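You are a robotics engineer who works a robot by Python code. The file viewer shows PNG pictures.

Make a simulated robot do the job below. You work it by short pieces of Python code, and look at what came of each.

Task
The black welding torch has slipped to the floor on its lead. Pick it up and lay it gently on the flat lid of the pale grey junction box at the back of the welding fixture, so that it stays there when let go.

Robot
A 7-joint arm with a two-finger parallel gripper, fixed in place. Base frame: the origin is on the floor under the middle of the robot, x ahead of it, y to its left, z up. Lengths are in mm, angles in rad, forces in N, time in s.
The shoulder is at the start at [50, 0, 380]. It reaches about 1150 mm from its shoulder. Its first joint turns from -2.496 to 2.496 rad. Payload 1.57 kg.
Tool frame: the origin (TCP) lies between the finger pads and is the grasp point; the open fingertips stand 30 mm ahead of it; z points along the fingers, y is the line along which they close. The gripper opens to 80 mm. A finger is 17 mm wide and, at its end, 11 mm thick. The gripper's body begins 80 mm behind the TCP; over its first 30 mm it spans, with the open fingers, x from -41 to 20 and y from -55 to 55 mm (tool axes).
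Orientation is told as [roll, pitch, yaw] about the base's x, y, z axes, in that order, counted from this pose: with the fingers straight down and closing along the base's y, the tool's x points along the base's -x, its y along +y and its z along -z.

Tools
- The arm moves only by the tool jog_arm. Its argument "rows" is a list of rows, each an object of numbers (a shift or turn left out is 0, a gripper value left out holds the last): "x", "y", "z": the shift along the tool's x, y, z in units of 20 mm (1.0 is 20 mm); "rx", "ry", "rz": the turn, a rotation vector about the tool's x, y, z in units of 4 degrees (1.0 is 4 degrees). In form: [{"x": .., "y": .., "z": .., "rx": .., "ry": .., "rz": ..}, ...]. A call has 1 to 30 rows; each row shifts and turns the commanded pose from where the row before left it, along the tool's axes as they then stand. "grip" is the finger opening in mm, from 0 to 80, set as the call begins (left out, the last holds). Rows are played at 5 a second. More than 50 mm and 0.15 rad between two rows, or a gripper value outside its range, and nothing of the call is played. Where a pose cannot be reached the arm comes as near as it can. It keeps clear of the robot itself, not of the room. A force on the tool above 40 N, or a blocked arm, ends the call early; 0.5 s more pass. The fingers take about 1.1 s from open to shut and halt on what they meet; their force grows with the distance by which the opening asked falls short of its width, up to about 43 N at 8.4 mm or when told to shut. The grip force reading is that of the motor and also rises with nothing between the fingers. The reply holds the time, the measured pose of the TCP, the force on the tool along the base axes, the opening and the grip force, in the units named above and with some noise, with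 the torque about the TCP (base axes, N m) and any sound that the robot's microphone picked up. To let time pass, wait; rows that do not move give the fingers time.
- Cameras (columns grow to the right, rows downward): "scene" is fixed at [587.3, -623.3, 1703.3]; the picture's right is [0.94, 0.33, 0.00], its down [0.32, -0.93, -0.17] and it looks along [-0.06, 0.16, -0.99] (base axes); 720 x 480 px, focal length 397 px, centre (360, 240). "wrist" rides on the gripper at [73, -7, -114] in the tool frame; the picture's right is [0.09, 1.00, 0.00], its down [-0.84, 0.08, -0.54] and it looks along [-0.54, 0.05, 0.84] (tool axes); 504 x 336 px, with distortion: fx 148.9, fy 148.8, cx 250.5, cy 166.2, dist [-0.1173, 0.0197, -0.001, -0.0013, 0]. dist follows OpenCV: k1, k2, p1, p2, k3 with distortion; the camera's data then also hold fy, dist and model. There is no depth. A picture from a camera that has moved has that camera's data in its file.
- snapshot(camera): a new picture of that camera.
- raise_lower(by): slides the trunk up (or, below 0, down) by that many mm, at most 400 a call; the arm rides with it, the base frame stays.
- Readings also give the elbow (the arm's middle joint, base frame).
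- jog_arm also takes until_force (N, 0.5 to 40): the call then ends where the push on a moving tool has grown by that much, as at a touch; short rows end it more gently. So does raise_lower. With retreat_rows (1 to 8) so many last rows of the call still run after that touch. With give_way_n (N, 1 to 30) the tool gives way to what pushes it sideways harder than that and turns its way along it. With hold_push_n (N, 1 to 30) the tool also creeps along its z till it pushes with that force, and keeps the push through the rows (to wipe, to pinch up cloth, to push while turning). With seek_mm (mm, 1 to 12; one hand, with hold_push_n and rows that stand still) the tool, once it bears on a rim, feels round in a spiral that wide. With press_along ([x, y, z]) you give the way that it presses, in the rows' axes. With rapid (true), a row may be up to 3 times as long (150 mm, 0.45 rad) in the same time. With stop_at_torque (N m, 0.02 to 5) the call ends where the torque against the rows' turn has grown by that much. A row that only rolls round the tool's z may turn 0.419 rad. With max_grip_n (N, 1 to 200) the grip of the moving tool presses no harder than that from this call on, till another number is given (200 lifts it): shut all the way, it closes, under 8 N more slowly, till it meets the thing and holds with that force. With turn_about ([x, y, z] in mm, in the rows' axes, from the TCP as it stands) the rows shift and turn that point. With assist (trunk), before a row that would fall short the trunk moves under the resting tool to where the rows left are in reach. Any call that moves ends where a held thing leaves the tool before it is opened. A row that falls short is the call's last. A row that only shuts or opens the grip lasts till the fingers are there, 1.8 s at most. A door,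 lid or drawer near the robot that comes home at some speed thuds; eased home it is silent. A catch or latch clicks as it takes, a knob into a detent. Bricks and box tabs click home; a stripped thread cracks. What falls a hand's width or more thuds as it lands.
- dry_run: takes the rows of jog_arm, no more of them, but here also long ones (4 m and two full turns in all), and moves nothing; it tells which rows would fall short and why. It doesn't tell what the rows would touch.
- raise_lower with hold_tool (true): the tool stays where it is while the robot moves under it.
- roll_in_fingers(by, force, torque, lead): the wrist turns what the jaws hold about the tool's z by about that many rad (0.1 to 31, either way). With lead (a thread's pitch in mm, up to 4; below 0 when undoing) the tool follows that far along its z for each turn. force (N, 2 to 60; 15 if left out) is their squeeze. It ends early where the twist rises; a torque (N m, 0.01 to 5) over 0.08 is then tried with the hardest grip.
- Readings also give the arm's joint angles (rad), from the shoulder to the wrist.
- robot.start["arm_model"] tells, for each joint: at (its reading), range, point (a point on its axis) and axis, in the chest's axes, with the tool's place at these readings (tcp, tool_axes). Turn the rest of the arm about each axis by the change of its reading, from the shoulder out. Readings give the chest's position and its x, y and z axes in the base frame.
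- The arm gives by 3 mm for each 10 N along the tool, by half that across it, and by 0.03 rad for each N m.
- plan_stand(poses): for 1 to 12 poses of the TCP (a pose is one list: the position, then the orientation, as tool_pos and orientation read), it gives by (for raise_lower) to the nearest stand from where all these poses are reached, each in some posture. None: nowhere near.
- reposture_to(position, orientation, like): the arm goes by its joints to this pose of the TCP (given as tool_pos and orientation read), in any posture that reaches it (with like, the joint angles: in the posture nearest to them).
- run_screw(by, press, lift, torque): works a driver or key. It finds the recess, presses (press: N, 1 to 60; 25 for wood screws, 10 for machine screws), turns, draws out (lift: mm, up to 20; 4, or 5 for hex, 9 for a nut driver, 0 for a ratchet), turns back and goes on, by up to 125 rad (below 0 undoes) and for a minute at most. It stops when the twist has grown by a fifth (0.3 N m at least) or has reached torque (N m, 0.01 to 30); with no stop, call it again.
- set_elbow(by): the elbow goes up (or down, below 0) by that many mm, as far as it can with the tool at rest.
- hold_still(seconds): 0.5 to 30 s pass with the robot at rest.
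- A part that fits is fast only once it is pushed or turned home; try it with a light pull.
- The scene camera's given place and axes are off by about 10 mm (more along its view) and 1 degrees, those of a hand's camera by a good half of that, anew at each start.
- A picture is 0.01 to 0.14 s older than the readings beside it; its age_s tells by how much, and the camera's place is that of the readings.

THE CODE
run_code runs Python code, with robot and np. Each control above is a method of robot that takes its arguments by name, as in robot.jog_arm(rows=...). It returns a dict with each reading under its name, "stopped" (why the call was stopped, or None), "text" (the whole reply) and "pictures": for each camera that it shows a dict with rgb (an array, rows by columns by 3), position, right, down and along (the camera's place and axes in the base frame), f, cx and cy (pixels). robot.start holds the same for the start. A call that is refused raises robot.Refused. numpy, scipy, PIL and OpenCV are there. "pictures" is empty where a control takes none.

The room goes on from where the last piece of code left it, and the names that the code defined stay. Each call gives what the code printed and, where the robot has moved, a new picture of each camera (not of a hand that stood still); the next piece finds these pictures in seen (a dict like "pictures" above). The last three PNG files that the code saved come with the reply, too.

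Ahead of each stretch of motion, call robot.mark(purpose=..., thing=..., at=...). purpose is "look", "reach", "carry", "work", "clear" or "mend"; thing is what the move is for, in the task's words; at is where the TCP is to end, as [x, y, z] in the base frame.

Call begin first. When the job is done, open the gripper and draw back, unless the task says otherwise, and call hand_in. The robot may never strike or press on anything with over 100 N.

Request:
begin()

```text
The code runs in /workdir/runs/start0.
time: 0.0
tool_pos: [396.1, 29.0, 737.2]
orientation: [-0.001, -0.001, 0.0]
contact_force: [-0.3, -0.3, 0.1]
moment: [0.0, 0.0, 0.01]
gripper_width: 79.8
gripper_force: 0.1
joint angles: [0.063, -0.017, -0.075, 0.328, 0.155, 0.625, -0.024]
elbow: [156.0, 36.3, 992.8]
trunk travel left (down, up): [-100.0, 110.0]
chest position: [-0.7, 0.4, 465.3]
chest axes: [[1.0, 0.0, -0.0005], [0.0, 1.0, -0.0011], [0.0005, 0.0011, 1.0]]
at 0 s; pictures: scene, wrist
```

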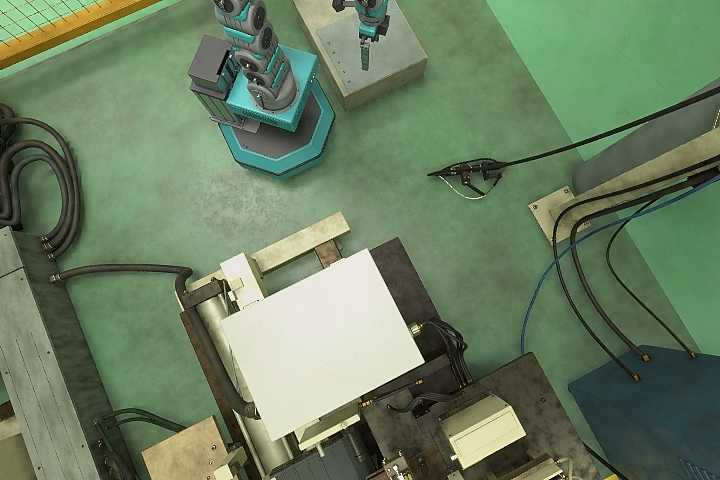

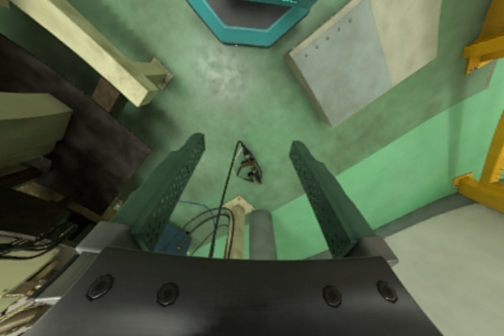

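```python
import cv2, json
from PIL import Image
S=robot.start
print({k:v for k,v in S.items() if k not in('pictures',)})
for c,p in S['pictures'].items():
    print(c,{k:v for k,v in p.items() if k!='rgb'})
sc=S['pictures']['scene']['rgb']; wr=S['pictures']['wrist']['rgb']
Image.fromarray(sc).resize((1440,960),Image.LANCZOS).save('scene2.png')
Image.fromarray(wr).resize((1512,1008),Image.LANCZOS).save('wrist2.png')
Image.fromarray(sc[130:230,410:560]).resize((1350,900),Image.BICUBIC).save('torch.png')
```

```text
{'stopped': None, 'text': 'time: 0.0\ntool_pos: [396.1, 29.0, 737.2]\norientation: [-0.001, -0.001, 0.0]\ncontact_force: [-0.3, -0.3, 0.1]\nmoment: [0.0, 0.0, 0.01]\ngripper_width: 79.8\ngripper_force: 0.1\njoint angles: [0.063, -0.017, -0.075, 0.328, 0.155, 0.625, -0.024]\nelbow: [156.0, 36.3, 992.8]\ntrunk travel left (down, up): [-100.0, 110.0]\nchest position: [-0.7, 0.4, 465.3]\nchest axes: [[1.0, 0.0, -0.0005], [0.0, 1.0, -0.0011], [0.0005, 0.0011, 1.0]]', 'time': 0.0, 'tool_pos': [396.1, 29.0, 737.2], 'orientation': [-0.001, -0.001, 0.0], 'contact_force': [-0.3, -0.3, 0.1], 'moment': [0.0, 0.0, 0.01], 'gripper_width': 79.8, 'gripper_force': 0.1, 'joint angles': [0.063, -0.017, -0.075, 0.328, 0.155, 0.625, -0.024], 'elbow': [156.0, 36.3, 992.8], 'trunk travel left (down, up)': [-100.0, 110.0], 'chest position': [-0.7, 0.4, 465.3], 'chest axes': [[1.0, 0.0, -0.0005], [0.0, 1.0, -0.0011], [0.0005, 0.0011, 1.0]], 'arm_model': {'at': [0.06353, -0.01728, -0.07453, 0.32847, 0.15603, 0.62553, -0.02409], 'range': [[-2.46091, 2.46091], [-0.41888, 0.64577], [-0.62832, 0.62832], [-0.29671, 0.64577], [-2.86234, 2.86234], [-0.68068, 0.68068], [-3.00197, 3.00197]], 'point': [[49.8, -0.4, -84.7], [46.0, -0.5, 144.2], [38.8, 5.2, 287.7], [155.5, 32.7, 528.3], [224.1, 31.1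, 550.1], [394.8, 27.1, 488.2], [394.9, 27.1, 428.2]], 'axis': [[0.0005, 0.0011, -1.0], [0.1902, 2.994, 0.0035], [1.9932, -0.1268, 0.1045], [0.2819, 3.9464, -0.5885], [0.9531, -0.0231, 0.3018], [0.0717, 2.9991, 0.0029], [0.0008, 0.001, -1.0]], 'slides': [False, False, False, False, False, False, False], 'tcp': [395.0, 27.3, 273.2], 'tool_axes': [[-1.0, -0.0002, -0.0008], [-0.0002, 1.0, 0.001], [0.0008, 0.001, -1.0]]}}
scene {'position': array([ 587.3, -623.3, 1703.3]), 'right': array([0.9444, 0.3289, 0.    ]), 'down': array([ 0.3241, -0.9307, -0.1696]), 'along': array([-0.0558,  0.1602, -0.9855]), 'f': 396.8, 'cx': 360.0, 'cy': 240.0, 'age_s': 0.101}
wrist {'position': array([322.2,  22. , 850.4]), 'right': array([-0.0917,  0.9957, -0.003 ]), 'down': array([0.837 , 0.0787, 0.5415]), 'along': array([ 0.5395,  0.0472, -0.8407]), 'f': 148.9, 'cx': 250.5, 'cy': 166.2, 'fy': 148.8, 'dist': array([-0.1173,  0.0197, -0.001 , -0.0013,  0.    ]), 'model': 'radial', 'age_s': 0.04}
at 0 s; pictures: scene2.png, wrist2.png, torch.png
```

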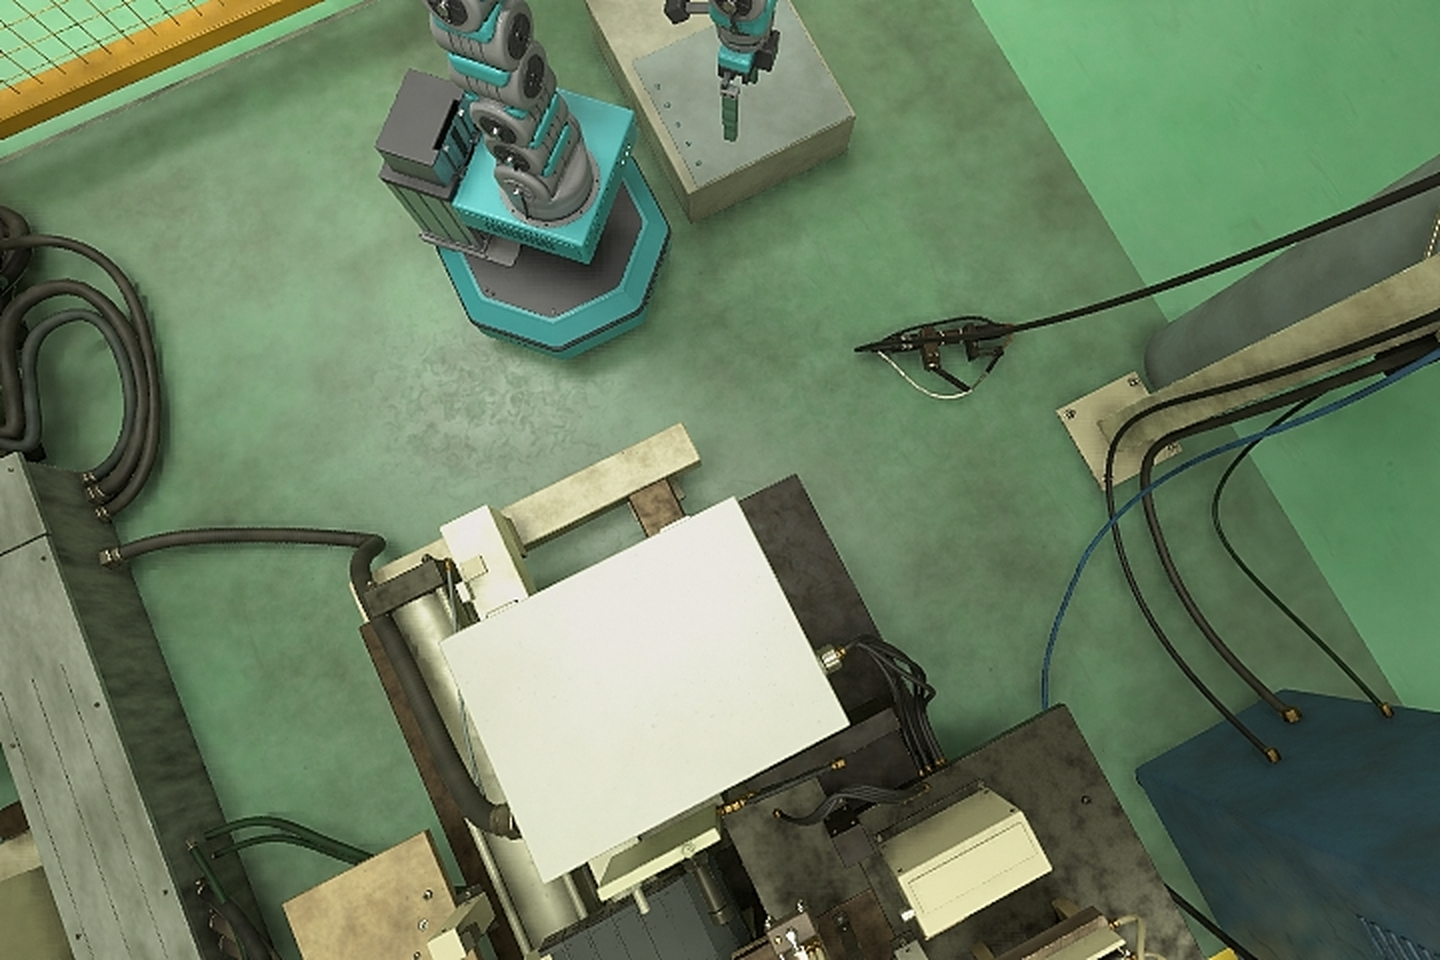

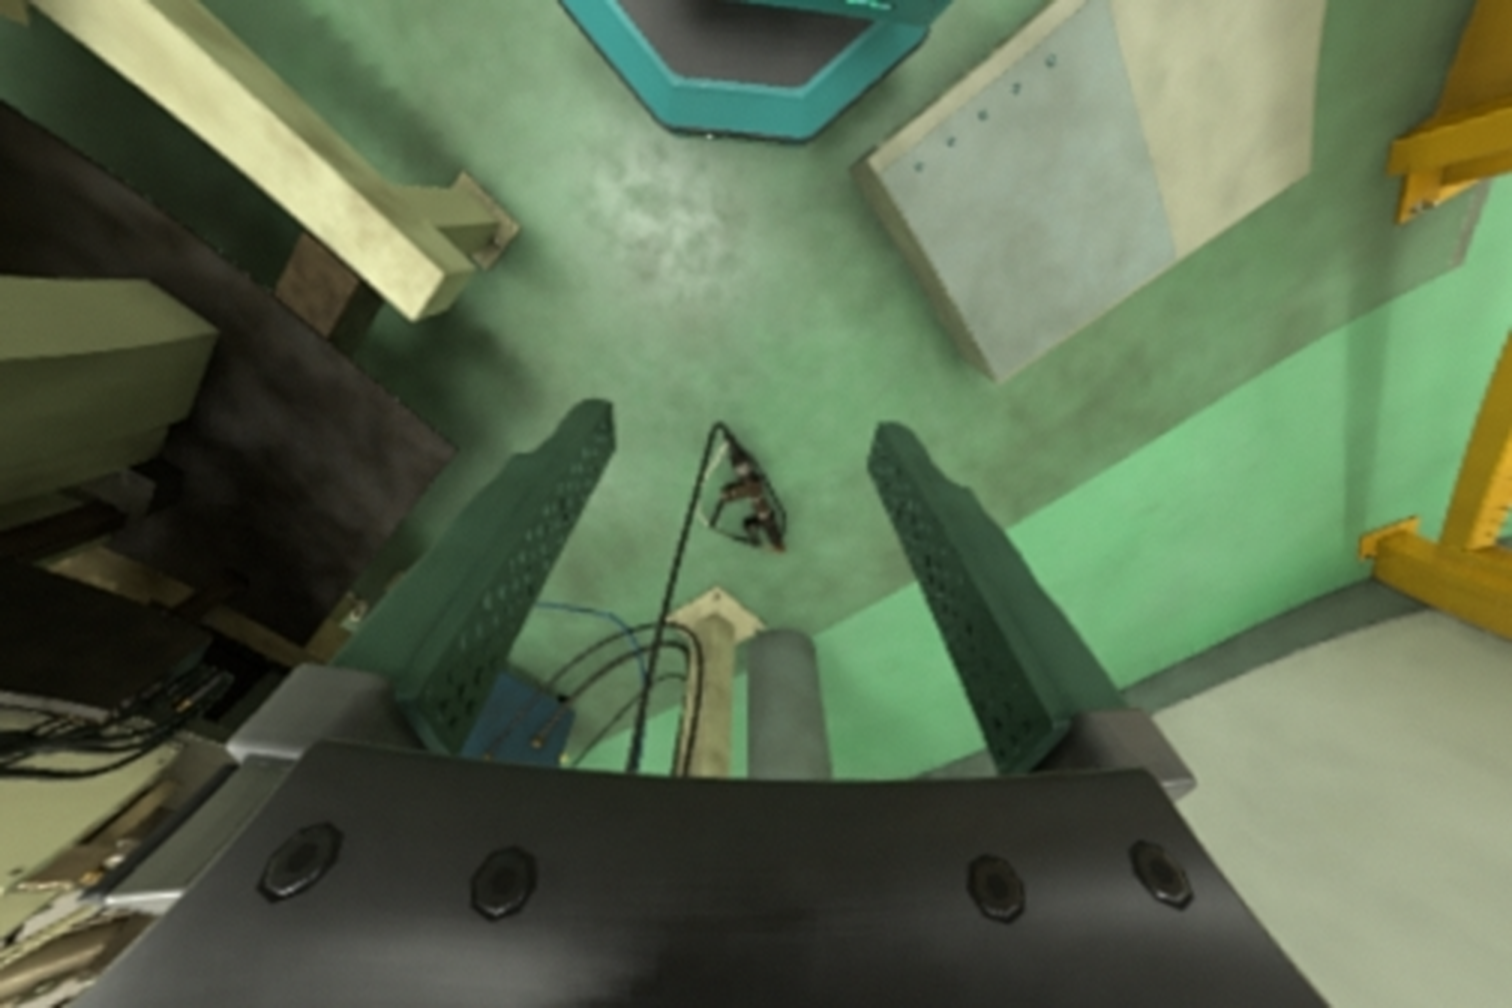

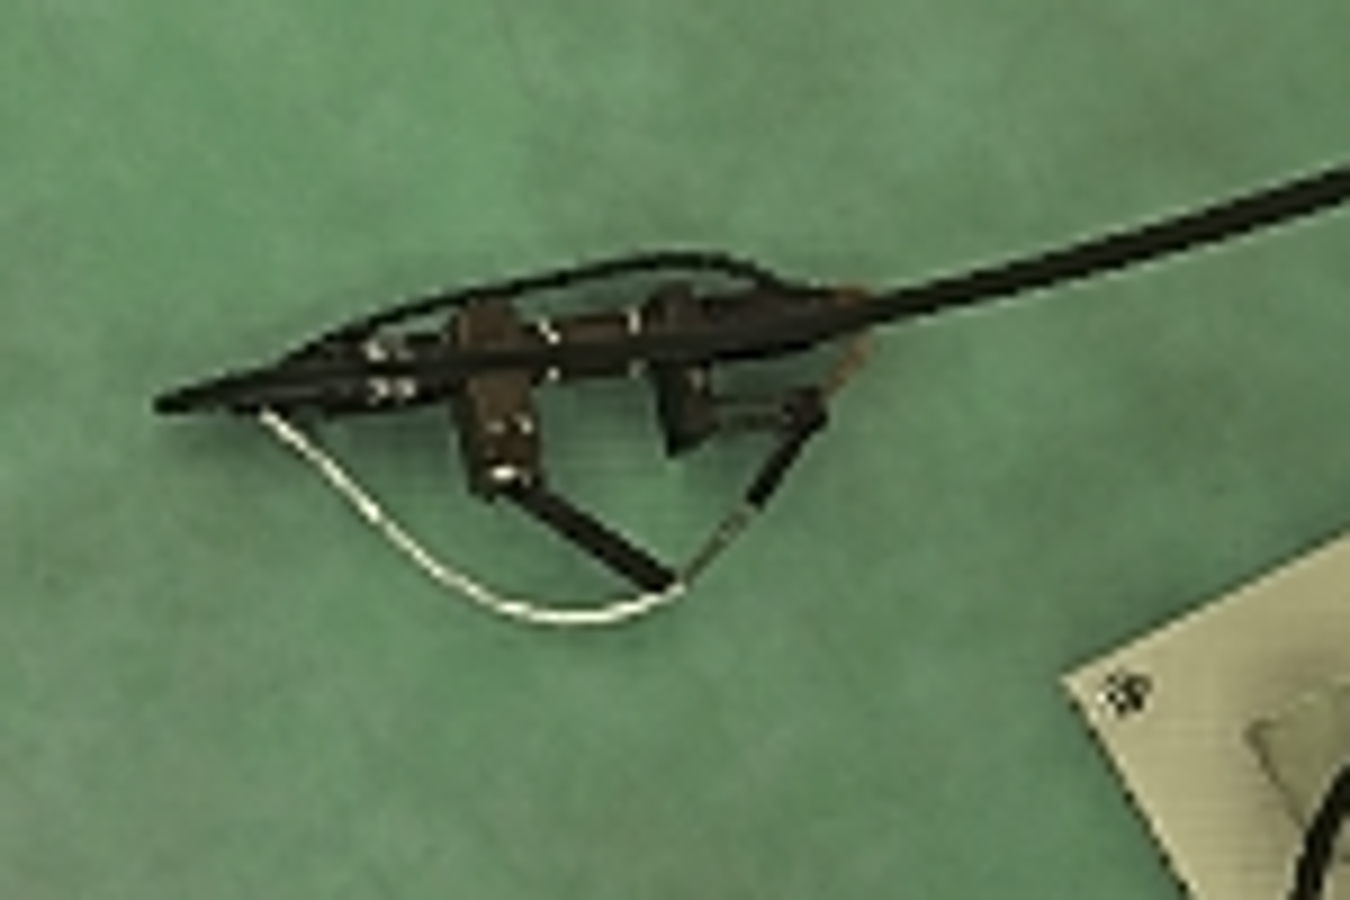

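```python
def ray(p,u,v):
    if 'dist' in p and p.get('dist') is not None:
        K=np.array([[p['f'],0,p['cx']],[0,p.get('fy',p['f']),p['cy']],[0,0,1]])
        xy=cv2.undistortPointsIter(np.array([[[u,v]]],float),K,np.array(p['dist'],float),None,None,(cv2.TERM_CRITERIA_COUNT|cv2.TERM_CRITERIA_EPS,100,1e-9))[0,0]
    else:
        xy=np.array([(u-p['cx'])/p['f'],(v-p['cy'])/p['f']])
    d=np.array(p['along'])+xy[0]*np.array(p['right'])+xy[1]*np.array(p['down'])
    return np.array(p['position'],float),d/np.linalg.norm(d)
def onz(p,u,v,z):
    o,d=ray(p,u,v); return o+d*(z-o[2])/d[2]
def proj(p,X):
    X=np.array(X,float)-np.array(p['position'])
    x,y,z=X@p['right'],X@p['down'],X@p['along']
    x/=z;y/=z
    if 'dist' in p and p.get('dist') is not None:
        k1,k2,p1,p2,k3=p['dist']; r2=x*x+y*y; k=1+k1*r2+k2*r2*r2+k3*r2**3
        x,y=x*k+2*p1*x*y+p2*(r2+2*x*x), y*k+p1*(r2+2*y*y)+2*p2*x*y
    return np.array([p['cx']+p['f']*x,p['cy']+p.get('fy',p['f'])*y])
def tri(obs):
    A=np.zeros((3,3));b=np.zeros(3);R=[]
    for p,u,v in obs:
        o,d=ray(p,u,v);M=np.eye(3)-np.outer(d,d);A+=M;b+=M@o;R.append((o,M))
    X=np.linalg.solve(A,b)
    return X,[round(float(np.linalg.norm(M@(X-o))),1) for o,M in R]
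np.set_printoptions(precision=1,suppress=True)
P0s=S['pictures']['scene'];P0w=S['pictures']['wrist']
for n,(u,v) in dict(rear=(428,175),clamp=(464.5,169),mid=(475,168.5),tip=(505,163),loop=(473,198.5)).items():
    print(n,onz(P0s,u,v,15))
for n,(u,v) in dict(rear=(240,141.5),clamp=(250,161),tip=(260.5,182.5)).items():
    print('w',n,onz(P0w,u,v,15))
# lid corners at different heights
for z in (600,700,800,900,1000):
    print(z,[onz(P0s,u,v,z) for u,v in [(220.5,320.5),(367,248.5),(424.5,361.5),(272.5,441.5)]])
print('pedestal',tri([(P0s,347,96.5),(P0w,289.5,53.5)]),tri([(P0s,427.5,58),(P0w,333,125)]))
print('beam',tri([(P0s,350.5,229.5),(P0w,138,106.5)]),tri([(P0s,341,211.5),(P0w,148,91)]))
print('darkplate',tri([(P0s,398,237),(P0w,152,150)]))
print('postplate',tri([(P0s,529,205),(P0w,239,196)]))
Image.fromarray(wr[120:220,200:300]).resize((1000,1000),Image.BICUBIC).save('wt.png')
g=(255*(wr/255.)**0.6).astype(np.uint8)
Image.fromarray(g[:,:180]).resize((720,1344),Image.BICUBIC).save('wl.png')
Image.fromarray(sc[200:480,160:560]).resize((1600,1120),Image.BICUBIC).save('fx.png')
```

```text
rear [680.6  27.2  15. ]
clamp [825.8 107.3  15. ]
mid [869.3 124.9  15. ]
tip [988.6 193.7  15. ]
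loop [900.  -10.6  15. ]
w rear [687.2 -10.6  15. ]
w clamp [818.4  61.9  15. ]
w tip [990.6 153.4  15. ]
600 [array([ 238.9, -779.3,  600. ]), array([ 551.4, -460.4,  600. ]), array([ 796.8, -699.1,  600. ]), array([  484.9, -1019.6,   600. ])]
700 [array([ 270.5, -765.2,  700. ]), array([ 554.6, -475.1,  700. ]), array([ 777.8, -692.3,  700. ]), array([ 494.2, -983.7,  700. ])]
800 [array([ 302.1, -751.1,  800. ]), array([ 557.9, -489.9,  800. ]), array([ 758.8, -685.4,  800. ]), array([ 503.5, -947.8,  800. ])]
900 [array([ 333.6, -736.9,  900. ]), array([ 561.2, -504.7,  900. ]), array([ 739.8, -678.5,  900. ]), array([ 512.7, -911.9,  900. ])]
1000 [array([ 365.2, -722.8, 1000. ]), array([ 564.4, -519.4, 1000. ]), array([ 720.8, -671.6, 1000. ]), array([ 522. , -875.9, 1000. ])]
pedestal (array([248.2, 156. , 216.7]), [11.2, 11.2]) (array([506.9, 481.6, 118. ]), [15.4, 15.4])
beam (array([ 455.2, -376.1,  315.9]), [9.6, 9.6]) (array([ 400.7, -324.6,  315.4]), [9.6, 9.6])
darkplate (array([ 623.7, -351.5,  332. ]), [9.8, 9.8])
postplate (array([1121.3,   16.6,   46.3]), [13.8, 13.8])
at 0 s; pictures: wt.png, wl.png, fx.png
```

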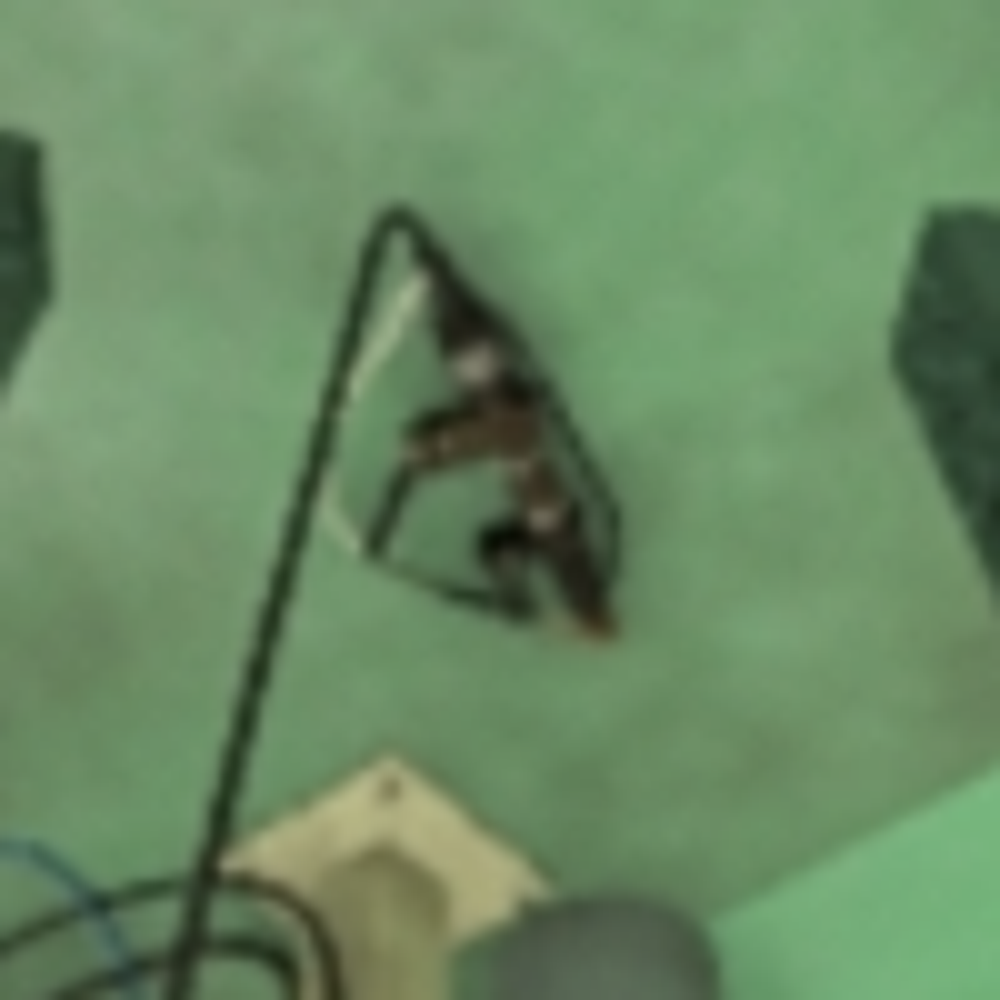

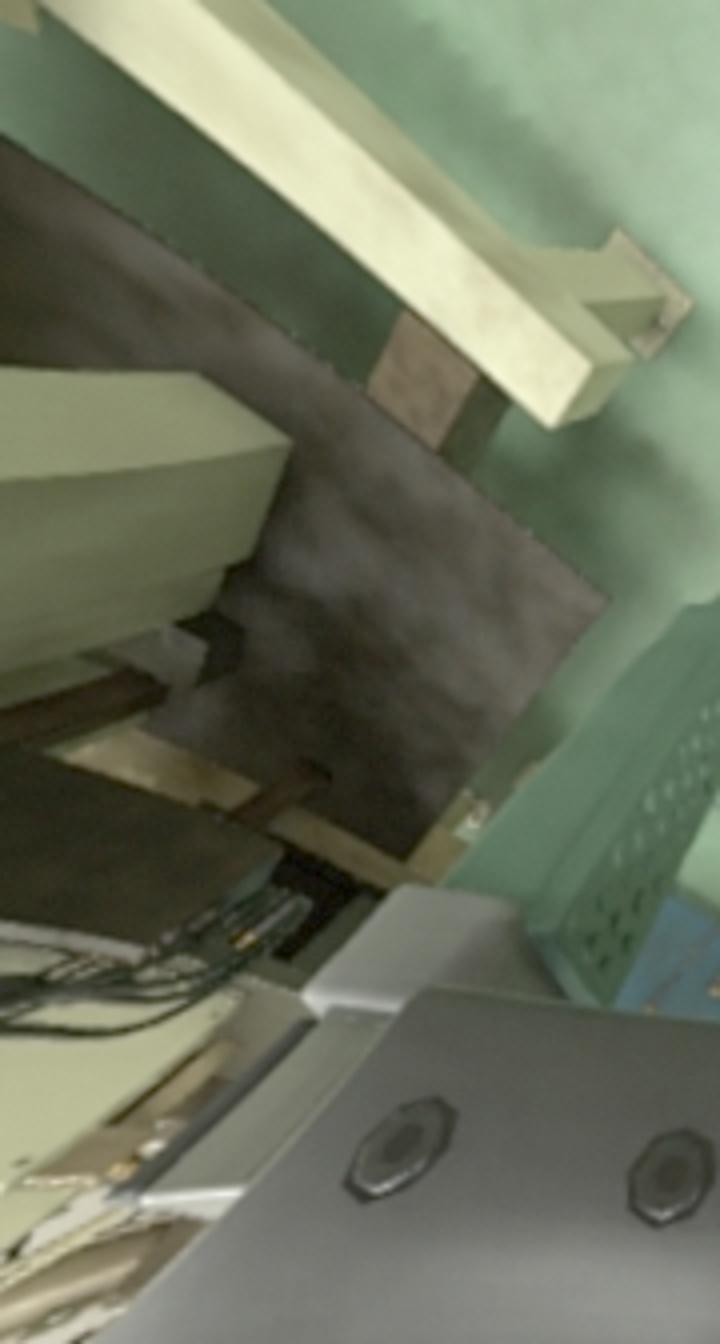

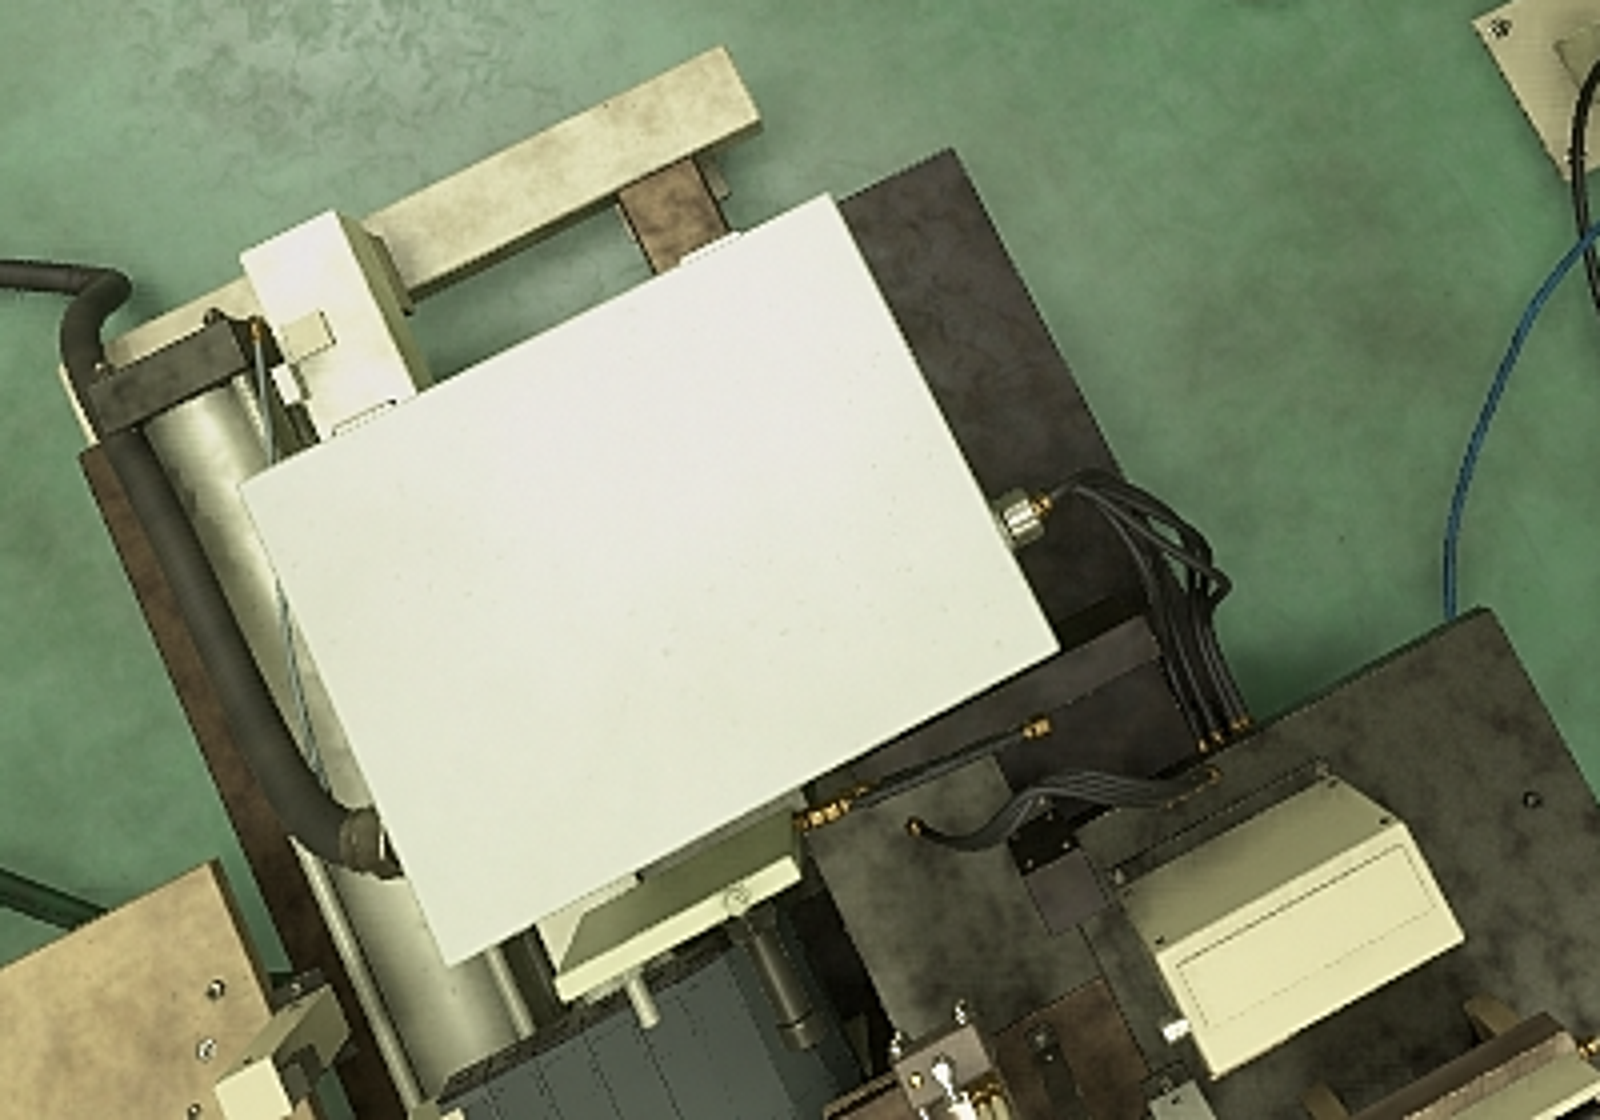

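```python
# several snapshots averaged for lower noise
def avg(cam,n=6):
    ps=[robot.snapshot(camera=cam)['pictures'][cam] for i in range(n)]
    p=dict(ps[-1]); p['rgb']=np.mean([q['rgb'].astype(float) for q in ps],0).round().astype(np.uint8); return p
A0s=avg('scene');A0w=avg('wrist')
def crop(p,box,s,name,gam=1.0,pts=None,grid=None):
    x0,y0,x1,y1=box
    im=p['rgb'][y0:y1,x0:x1]
    im=(255*(im/255.)**gam).astype(np.uint8)
    im=cv2.resize(im,None,fx=s,fy=s,interpolation=cv2.INTER_CUBIC)
    if grid:
        for x in range((x0//grid+1)*grid,x1,grid):
            X=int((x-x0+.5)*s); cv2.line(im,(X,0),(X,8),(255,255,0),1); cv2.putText(im,str(x),(X-12,22),0,0.45,(255,255,0),1)
        for y in range((y0//grid+1)*grid,y1,grid):
            Y=int((y-y0+.5)*s); cv2.line(im,(0,Y),(8,Y),(255,255,0),1); cv2.putText(im,str(y),(10,Y+4),0,0.45,(255,255,0),1)
    if pts is not None:
        for q in pts:
            cv2.circle(im,(int((q[0]-x0+.5)*s),int((q[1]-y0+.5)*s)),3,(255,0,0),-1)
    Image.fromarray(im).save(name)
tcp=np.array(S['tool_pos'])
pts=[proj(A0s,tcp+d) for d in ([0,0,0],[0,40,-30],[0,-40,-30],[0,45,80],[0,-45,80])]
print(pts)
crop(A0s,(320,0,420,90),12,'a.png',0.8,pts,10)
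crop(A0s,(420,140,520,210),14,'b.png',0.6,None,10)
# lead
lw=[(238.5,142.5),(233,160),(227,180),(222,200),(216.5,225),(211.5,255)]
ls=np.array([(428,175),(470,169.3),(507,164),(550,153),(600,137.5),(650,119.5),(719,92)])
for u,v in lw:
    o,d=ray(A0w,u,v); best=None
    for t in np.arange(200,2000,2):
        q=proj(A0s,o+t*d)
        if q[0]<420 or q[0]>760: continue
        e=abs(q[1]-np.interp(q[0],ls[:,0],ls[:,1]))
        if best is None or e<best[0]: best=(e,o+t*d,q)
    print((u,v),best)
```

```text
[array([372.6,  52.2]), array([377. ,  46.7]), array([367.6,  71.6]), array([379.4,  16.6]), array([367.8,  47.1])]
(238.5, 142.5) (np.float64(0.10424553818296545), array([654.9, -14.9, 104. ]), array([422.7, 175.1]))
(233, 160) (np.float64(0.048383216494102044), array([702.7, -32.1, 213.3]), array([437.3, 173.7]))
(227, 180) (np.float64(0.08324770765682388), array([747.3, -47.4, 319.1]), array([453.4, 171.6]))
(222, 200) (np.float64(0.15335703952553104), array([787.3, -56.9, 406.2]), array([469.6, 169.2]))
(216.5, 225) (np.float64(0.017264287997477368), array([834.3, -65.5, 497.5]), array([490.8, 166.3]))
(211.5, 255) (np.float64(0.13631256974971961), array([883.7, -69.3, 593.9]), array([517.3, 161.2]))
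at 0 s; pictures: a.png, b.png
```

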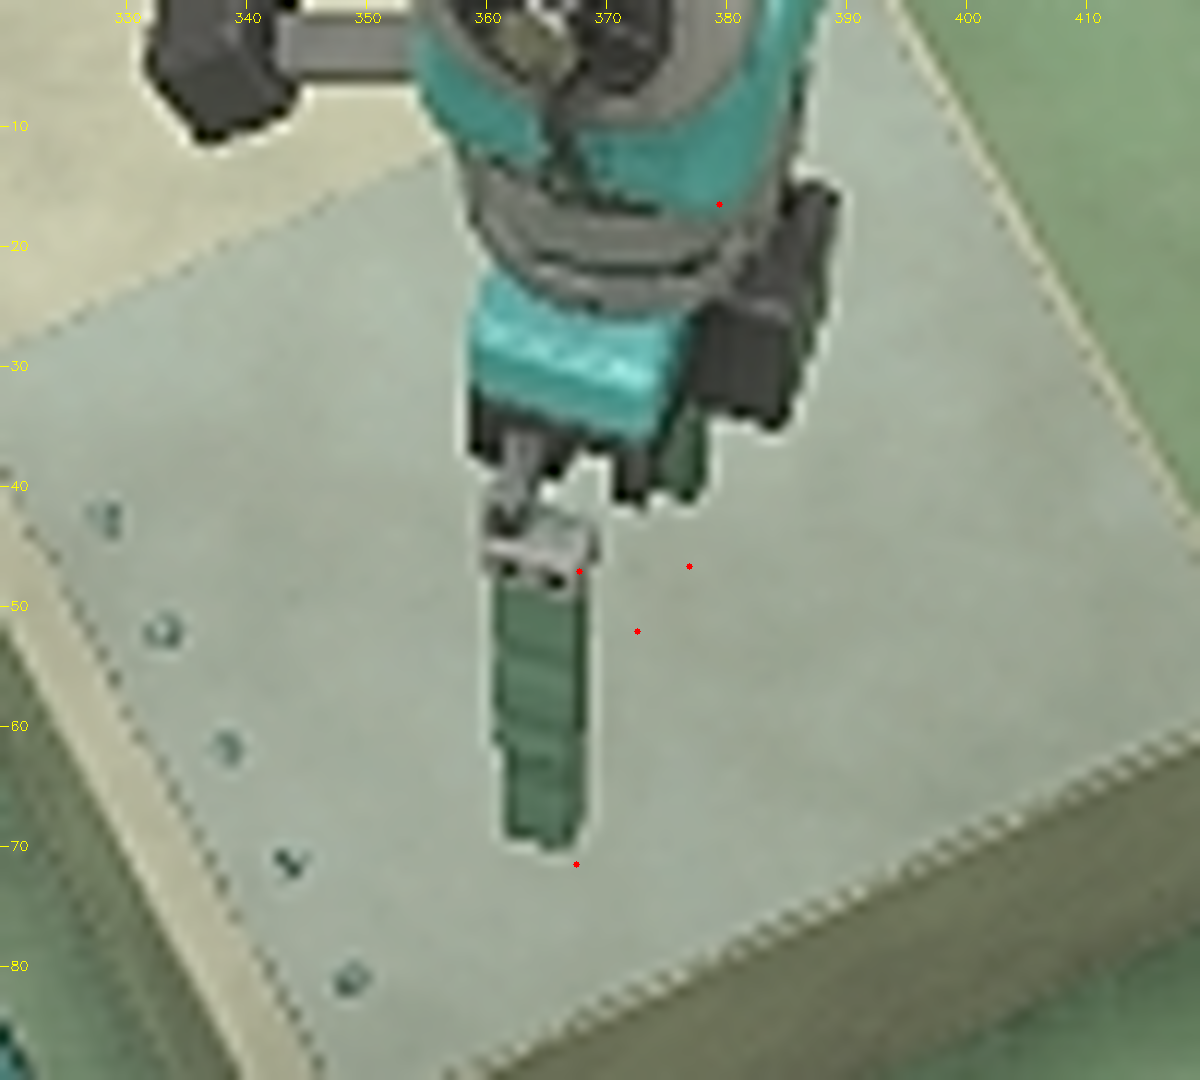

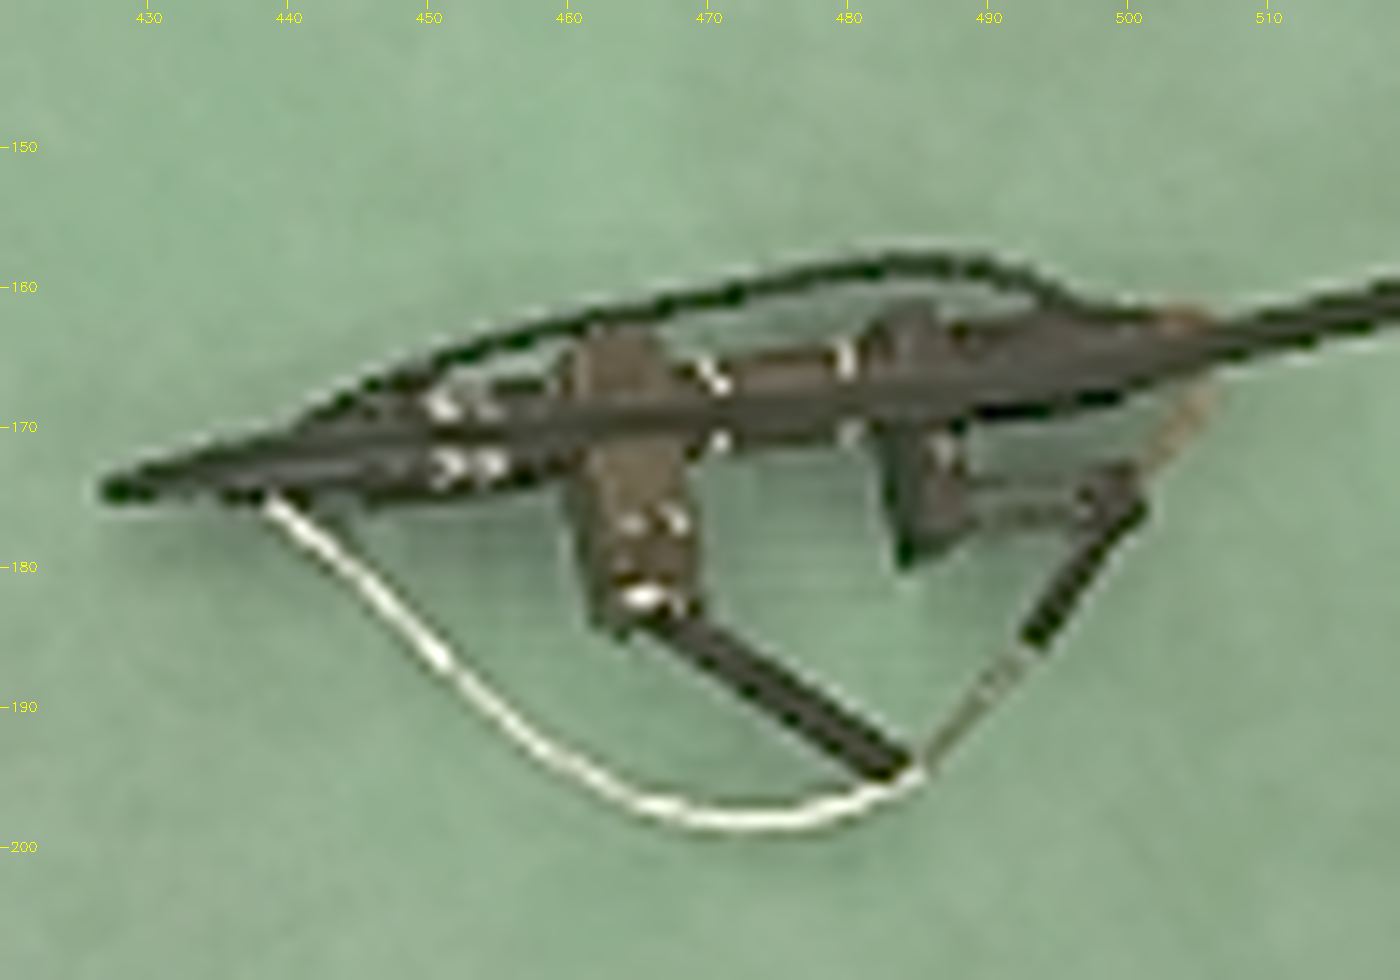

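```python
for n,pp in dict(edge1=[(2,119.5),(36,114),(72,110.5)],edge2=[(2,92),(25,92.5),(50,93.5)],edge3=[(63,140),(35,152),(2,166)]).items():
    for u,v in pp:
        o,d=ray(A0w,u,v); print(n,(u,v),'az',np.degrees(np.arctan2(d[1],d[0])).round(1),'el',np.degrees(np.arcsin(d[2])).round(1))
C=[(220.5,320.5),(367,248.5),(424.5,361.5),(272.5,441.5)]
o=A0w['position']
for z in (500,600,700,800,900,1000):
    Q=[onz(A0s,u+2,v+5,z) for u,v in C]
    print(z,[np.degrees(np.arctan2(q[1]-o[1],q[0]-o[0])).round(1) for q in Q],'size',np.linalg.norm(Q[0]-Q[1]).round(),np.linalg.norm(Q[2]-Q[1]).round(),'ctr',np.mean(Q,0))
crop(A0w,(0,60,130,240),7,'a.png',0.55,None,10)
print(robot.plan_stand(poses=[[840,75,20,0,0,0.49]]))
for z in (700,800,850,900,950,1000,1050):
    r=robot.plan_stand(poses=[[520,-700,z,0,0,-0.8]]); print(z,r['text'])
```

```text
edge1 (2, 119.5) az -77.9 el -27.6
edge1 (36, 114) az -78.5 el -31.4
edge1 (72, 110.5) az -77.9 el -36.9
edge2 (2, 92) az -83.1 el -30.5
edge2 (25, 92.5) az -83.2 el -32.6
edge2 (50, 93.5) az -83.0 el -35.4
edge3 (63, 140) az -71.0 el -31.6
edge3 (35, 152) az -70.3 el -26.5
edge3 (2, 166) az -69.3 el -22.2
500 [np.float64(-97.1), np.float64(-63.8), np.float64(-55.8), np.float64(-81.5)] size 486.0 372.0 ctr [ 522.2 -761.7  500. ]
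600 [np.float64(-95.1), np.float64(-64.2), np.float64(-56.5), np.float64(-80.7)] size 446.0 341.0 ctr [ 527.6 -750.2  600. ]
700 [np.float64(-93.0), np.float64(-64.6), np.float64(-57.4), np.float64(-79.9)] size 405.0 310.0 ctr [ 533.  -738.7  700. ]
800 [np.float64(-90.9), np.float64(-64.9), np.float64(-58.2), np.float64(-79.1)] size 365.0 279.0 ctr [ 538.4 -727.2  800. ]
900 [np.float64(-88.6), np.float64(-65.3), np.float64(-59.1), np.float64(-78.2)] size 324.0 248.0 ctr [ 543.8 -715.7  900. ]
1000 [np.float64(-86.2), np.float64(-65.6), np.float64(-60.0), np.float64(-77.2)] size 284.0 217.0 ctr [ 549.2 -704.2 1000. ]
{'stopped': None, 'text': 'by: None', 'by': None, 'pictures': {}}
700 by: None
800 by: None
850 by: None
900 by: None
950 by: None
1000 by: None
1050 by: None
at 0 s; pictures: scene, wrist, a.png
```

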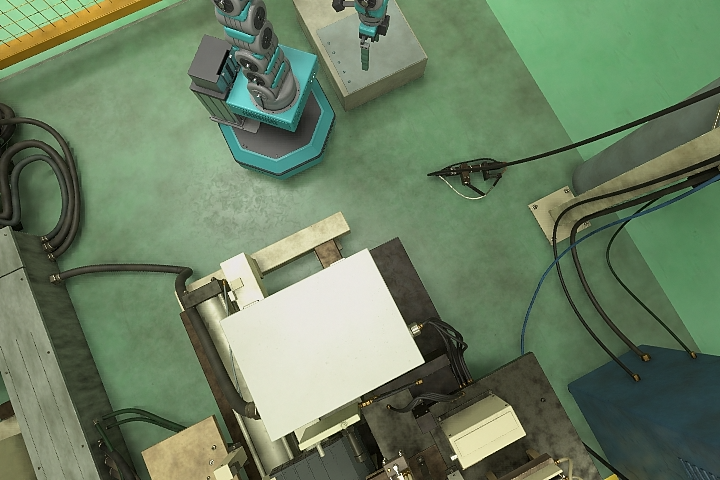

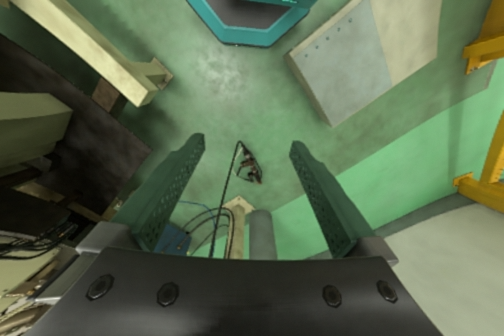

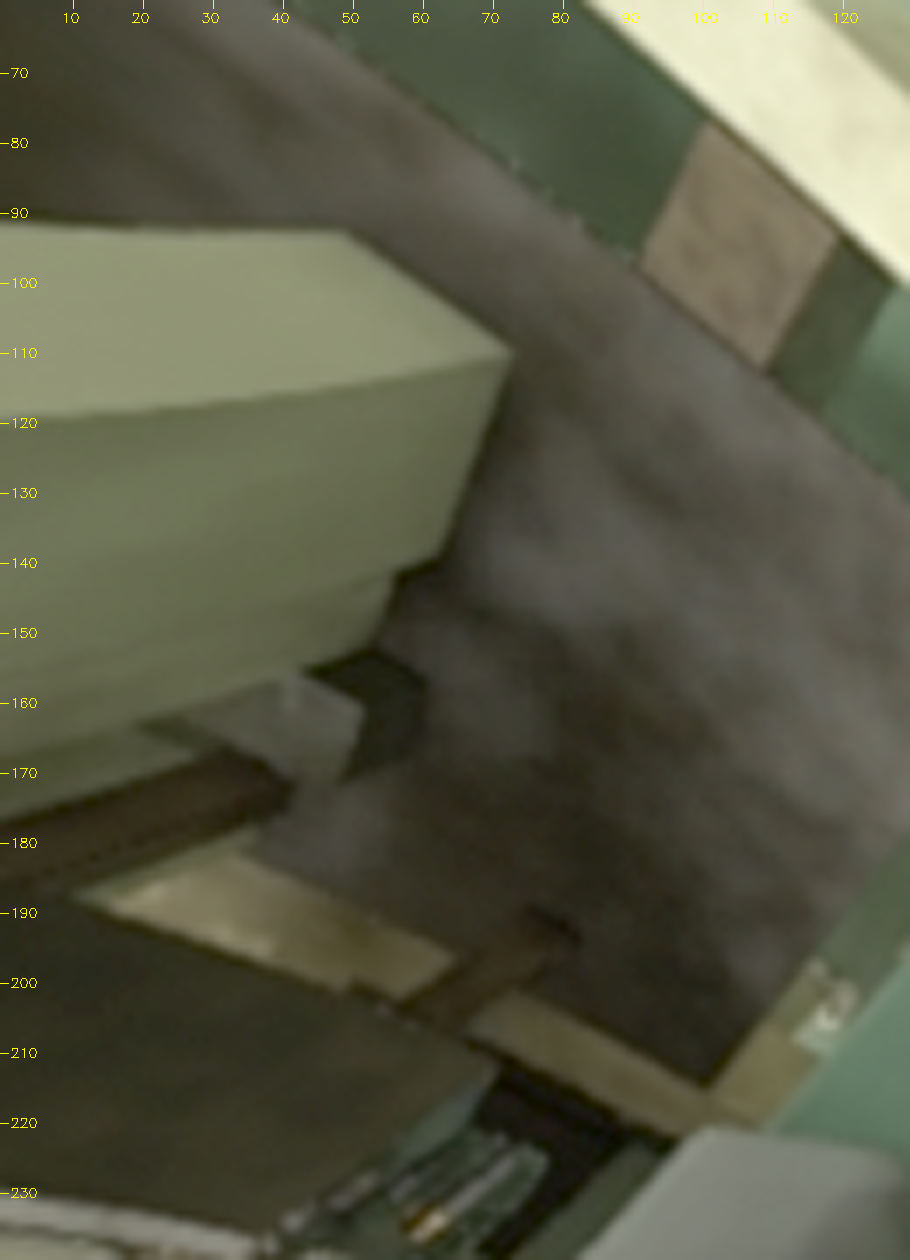

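```python
from scipy.spatial.transform import Rotation as Rot, Slerp
R0=np.diag([-1.,1,-1])
def R_of(o): return Rot.from_euler('xyz',o).as_matrix()@R0
def o_of(R): return Rot.from_matrix(R@R0).as_euler('xyz')
def row(p0,Ra,p1,Rb):
    d=Ra.T@(np.array(p1)-np.array(p0))/20; r=Rot.from_matrix(Ra.T@Rb).as_rotvec()/np.radians(4)
    return dict(x=float(d[0]),y=float(d[1]),z=float(d[2]),rx=float(r[0]),ry=float(r[1]),rz=float(r[2]))
def Rt(yaw,tilt,roll=0):
    # yaw deg; tilt deg: fingers lean outward along the yaw direction
    return Rot.from_euler('xyz',[roll,-tilt,yaw],degrees=True).as_matrix()@R0
cur_p=np.array(S['tool_pos']);cur_R=R_of(S['orientation'])
print(Rt(0,20)[:,2])
r=robot.dry_run(rows=[row(cur_p,cur_R,[840,75,20],Rt(28,0))]);print(r)
for t in (10,20,30,40):
    print(t,robot.plan_stand(poses=[[840,75,20,*o_of(Rt(28,t))]])['text'])
print('fit',tri([(A0s,465+2,383+5),(A0w,59,234)]),tri([(A0s,470+2,381+5),(A0w,59,234)]),tri([(A0s,461+2,386+5),(A0w,59,234)]))
print('tablecorner',tri([(A0s,531+2,352+5),(A0w,70,212)]))
crop(A0w,(0,190,130,336),8,'a.png',0.6,None,10)
crop(A0s,(380,290,560,480),6,'b.png',0.6,None,10)
```

```text
[ 0.3  0.  -0.9]
{'stopped': None, 'text': 'would fall short: row 1 (row 1: joint 2 at its end (1 is at the shoulder); short by 74.0 mm and 0.052 rad; no clear posture reaches the last pose from here; it does with the tool turned by [0.244, -0.454, 0.0] rad about the base axes; with assist the robot looks for a place from which the rows are in reach)', 'would fall short': 'row 1 (row 1: joint 2 at its end (1 is at the shoulder); short by 74.0 mm and 0.052 rad; no clear posture reaches the last pose from here; it does with the tool turned by [0.244, -0.454, 0.0] rad about the base axes; with assist the robot looks for a place from which the rows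 are in reach)', 'pictures': {}}
10 by: -100.0
20 by: 0.0
30 by: 0.0
40 by: 0.0
fit (array([ 926.9, -733.1,  570.3]), [6.8, 6.8]) (array([ 931.3, -727.3,  572.5]), [14.0, 14.0]) (array([ 925.2, -741. ,  567.5]), [0.4, 0.4])
tablecorner (array([ 955.7, -648.2,  559.1]), [132.0, 132.0])
at 0 s; pictures: scene, wrist, a.png, b.png
```

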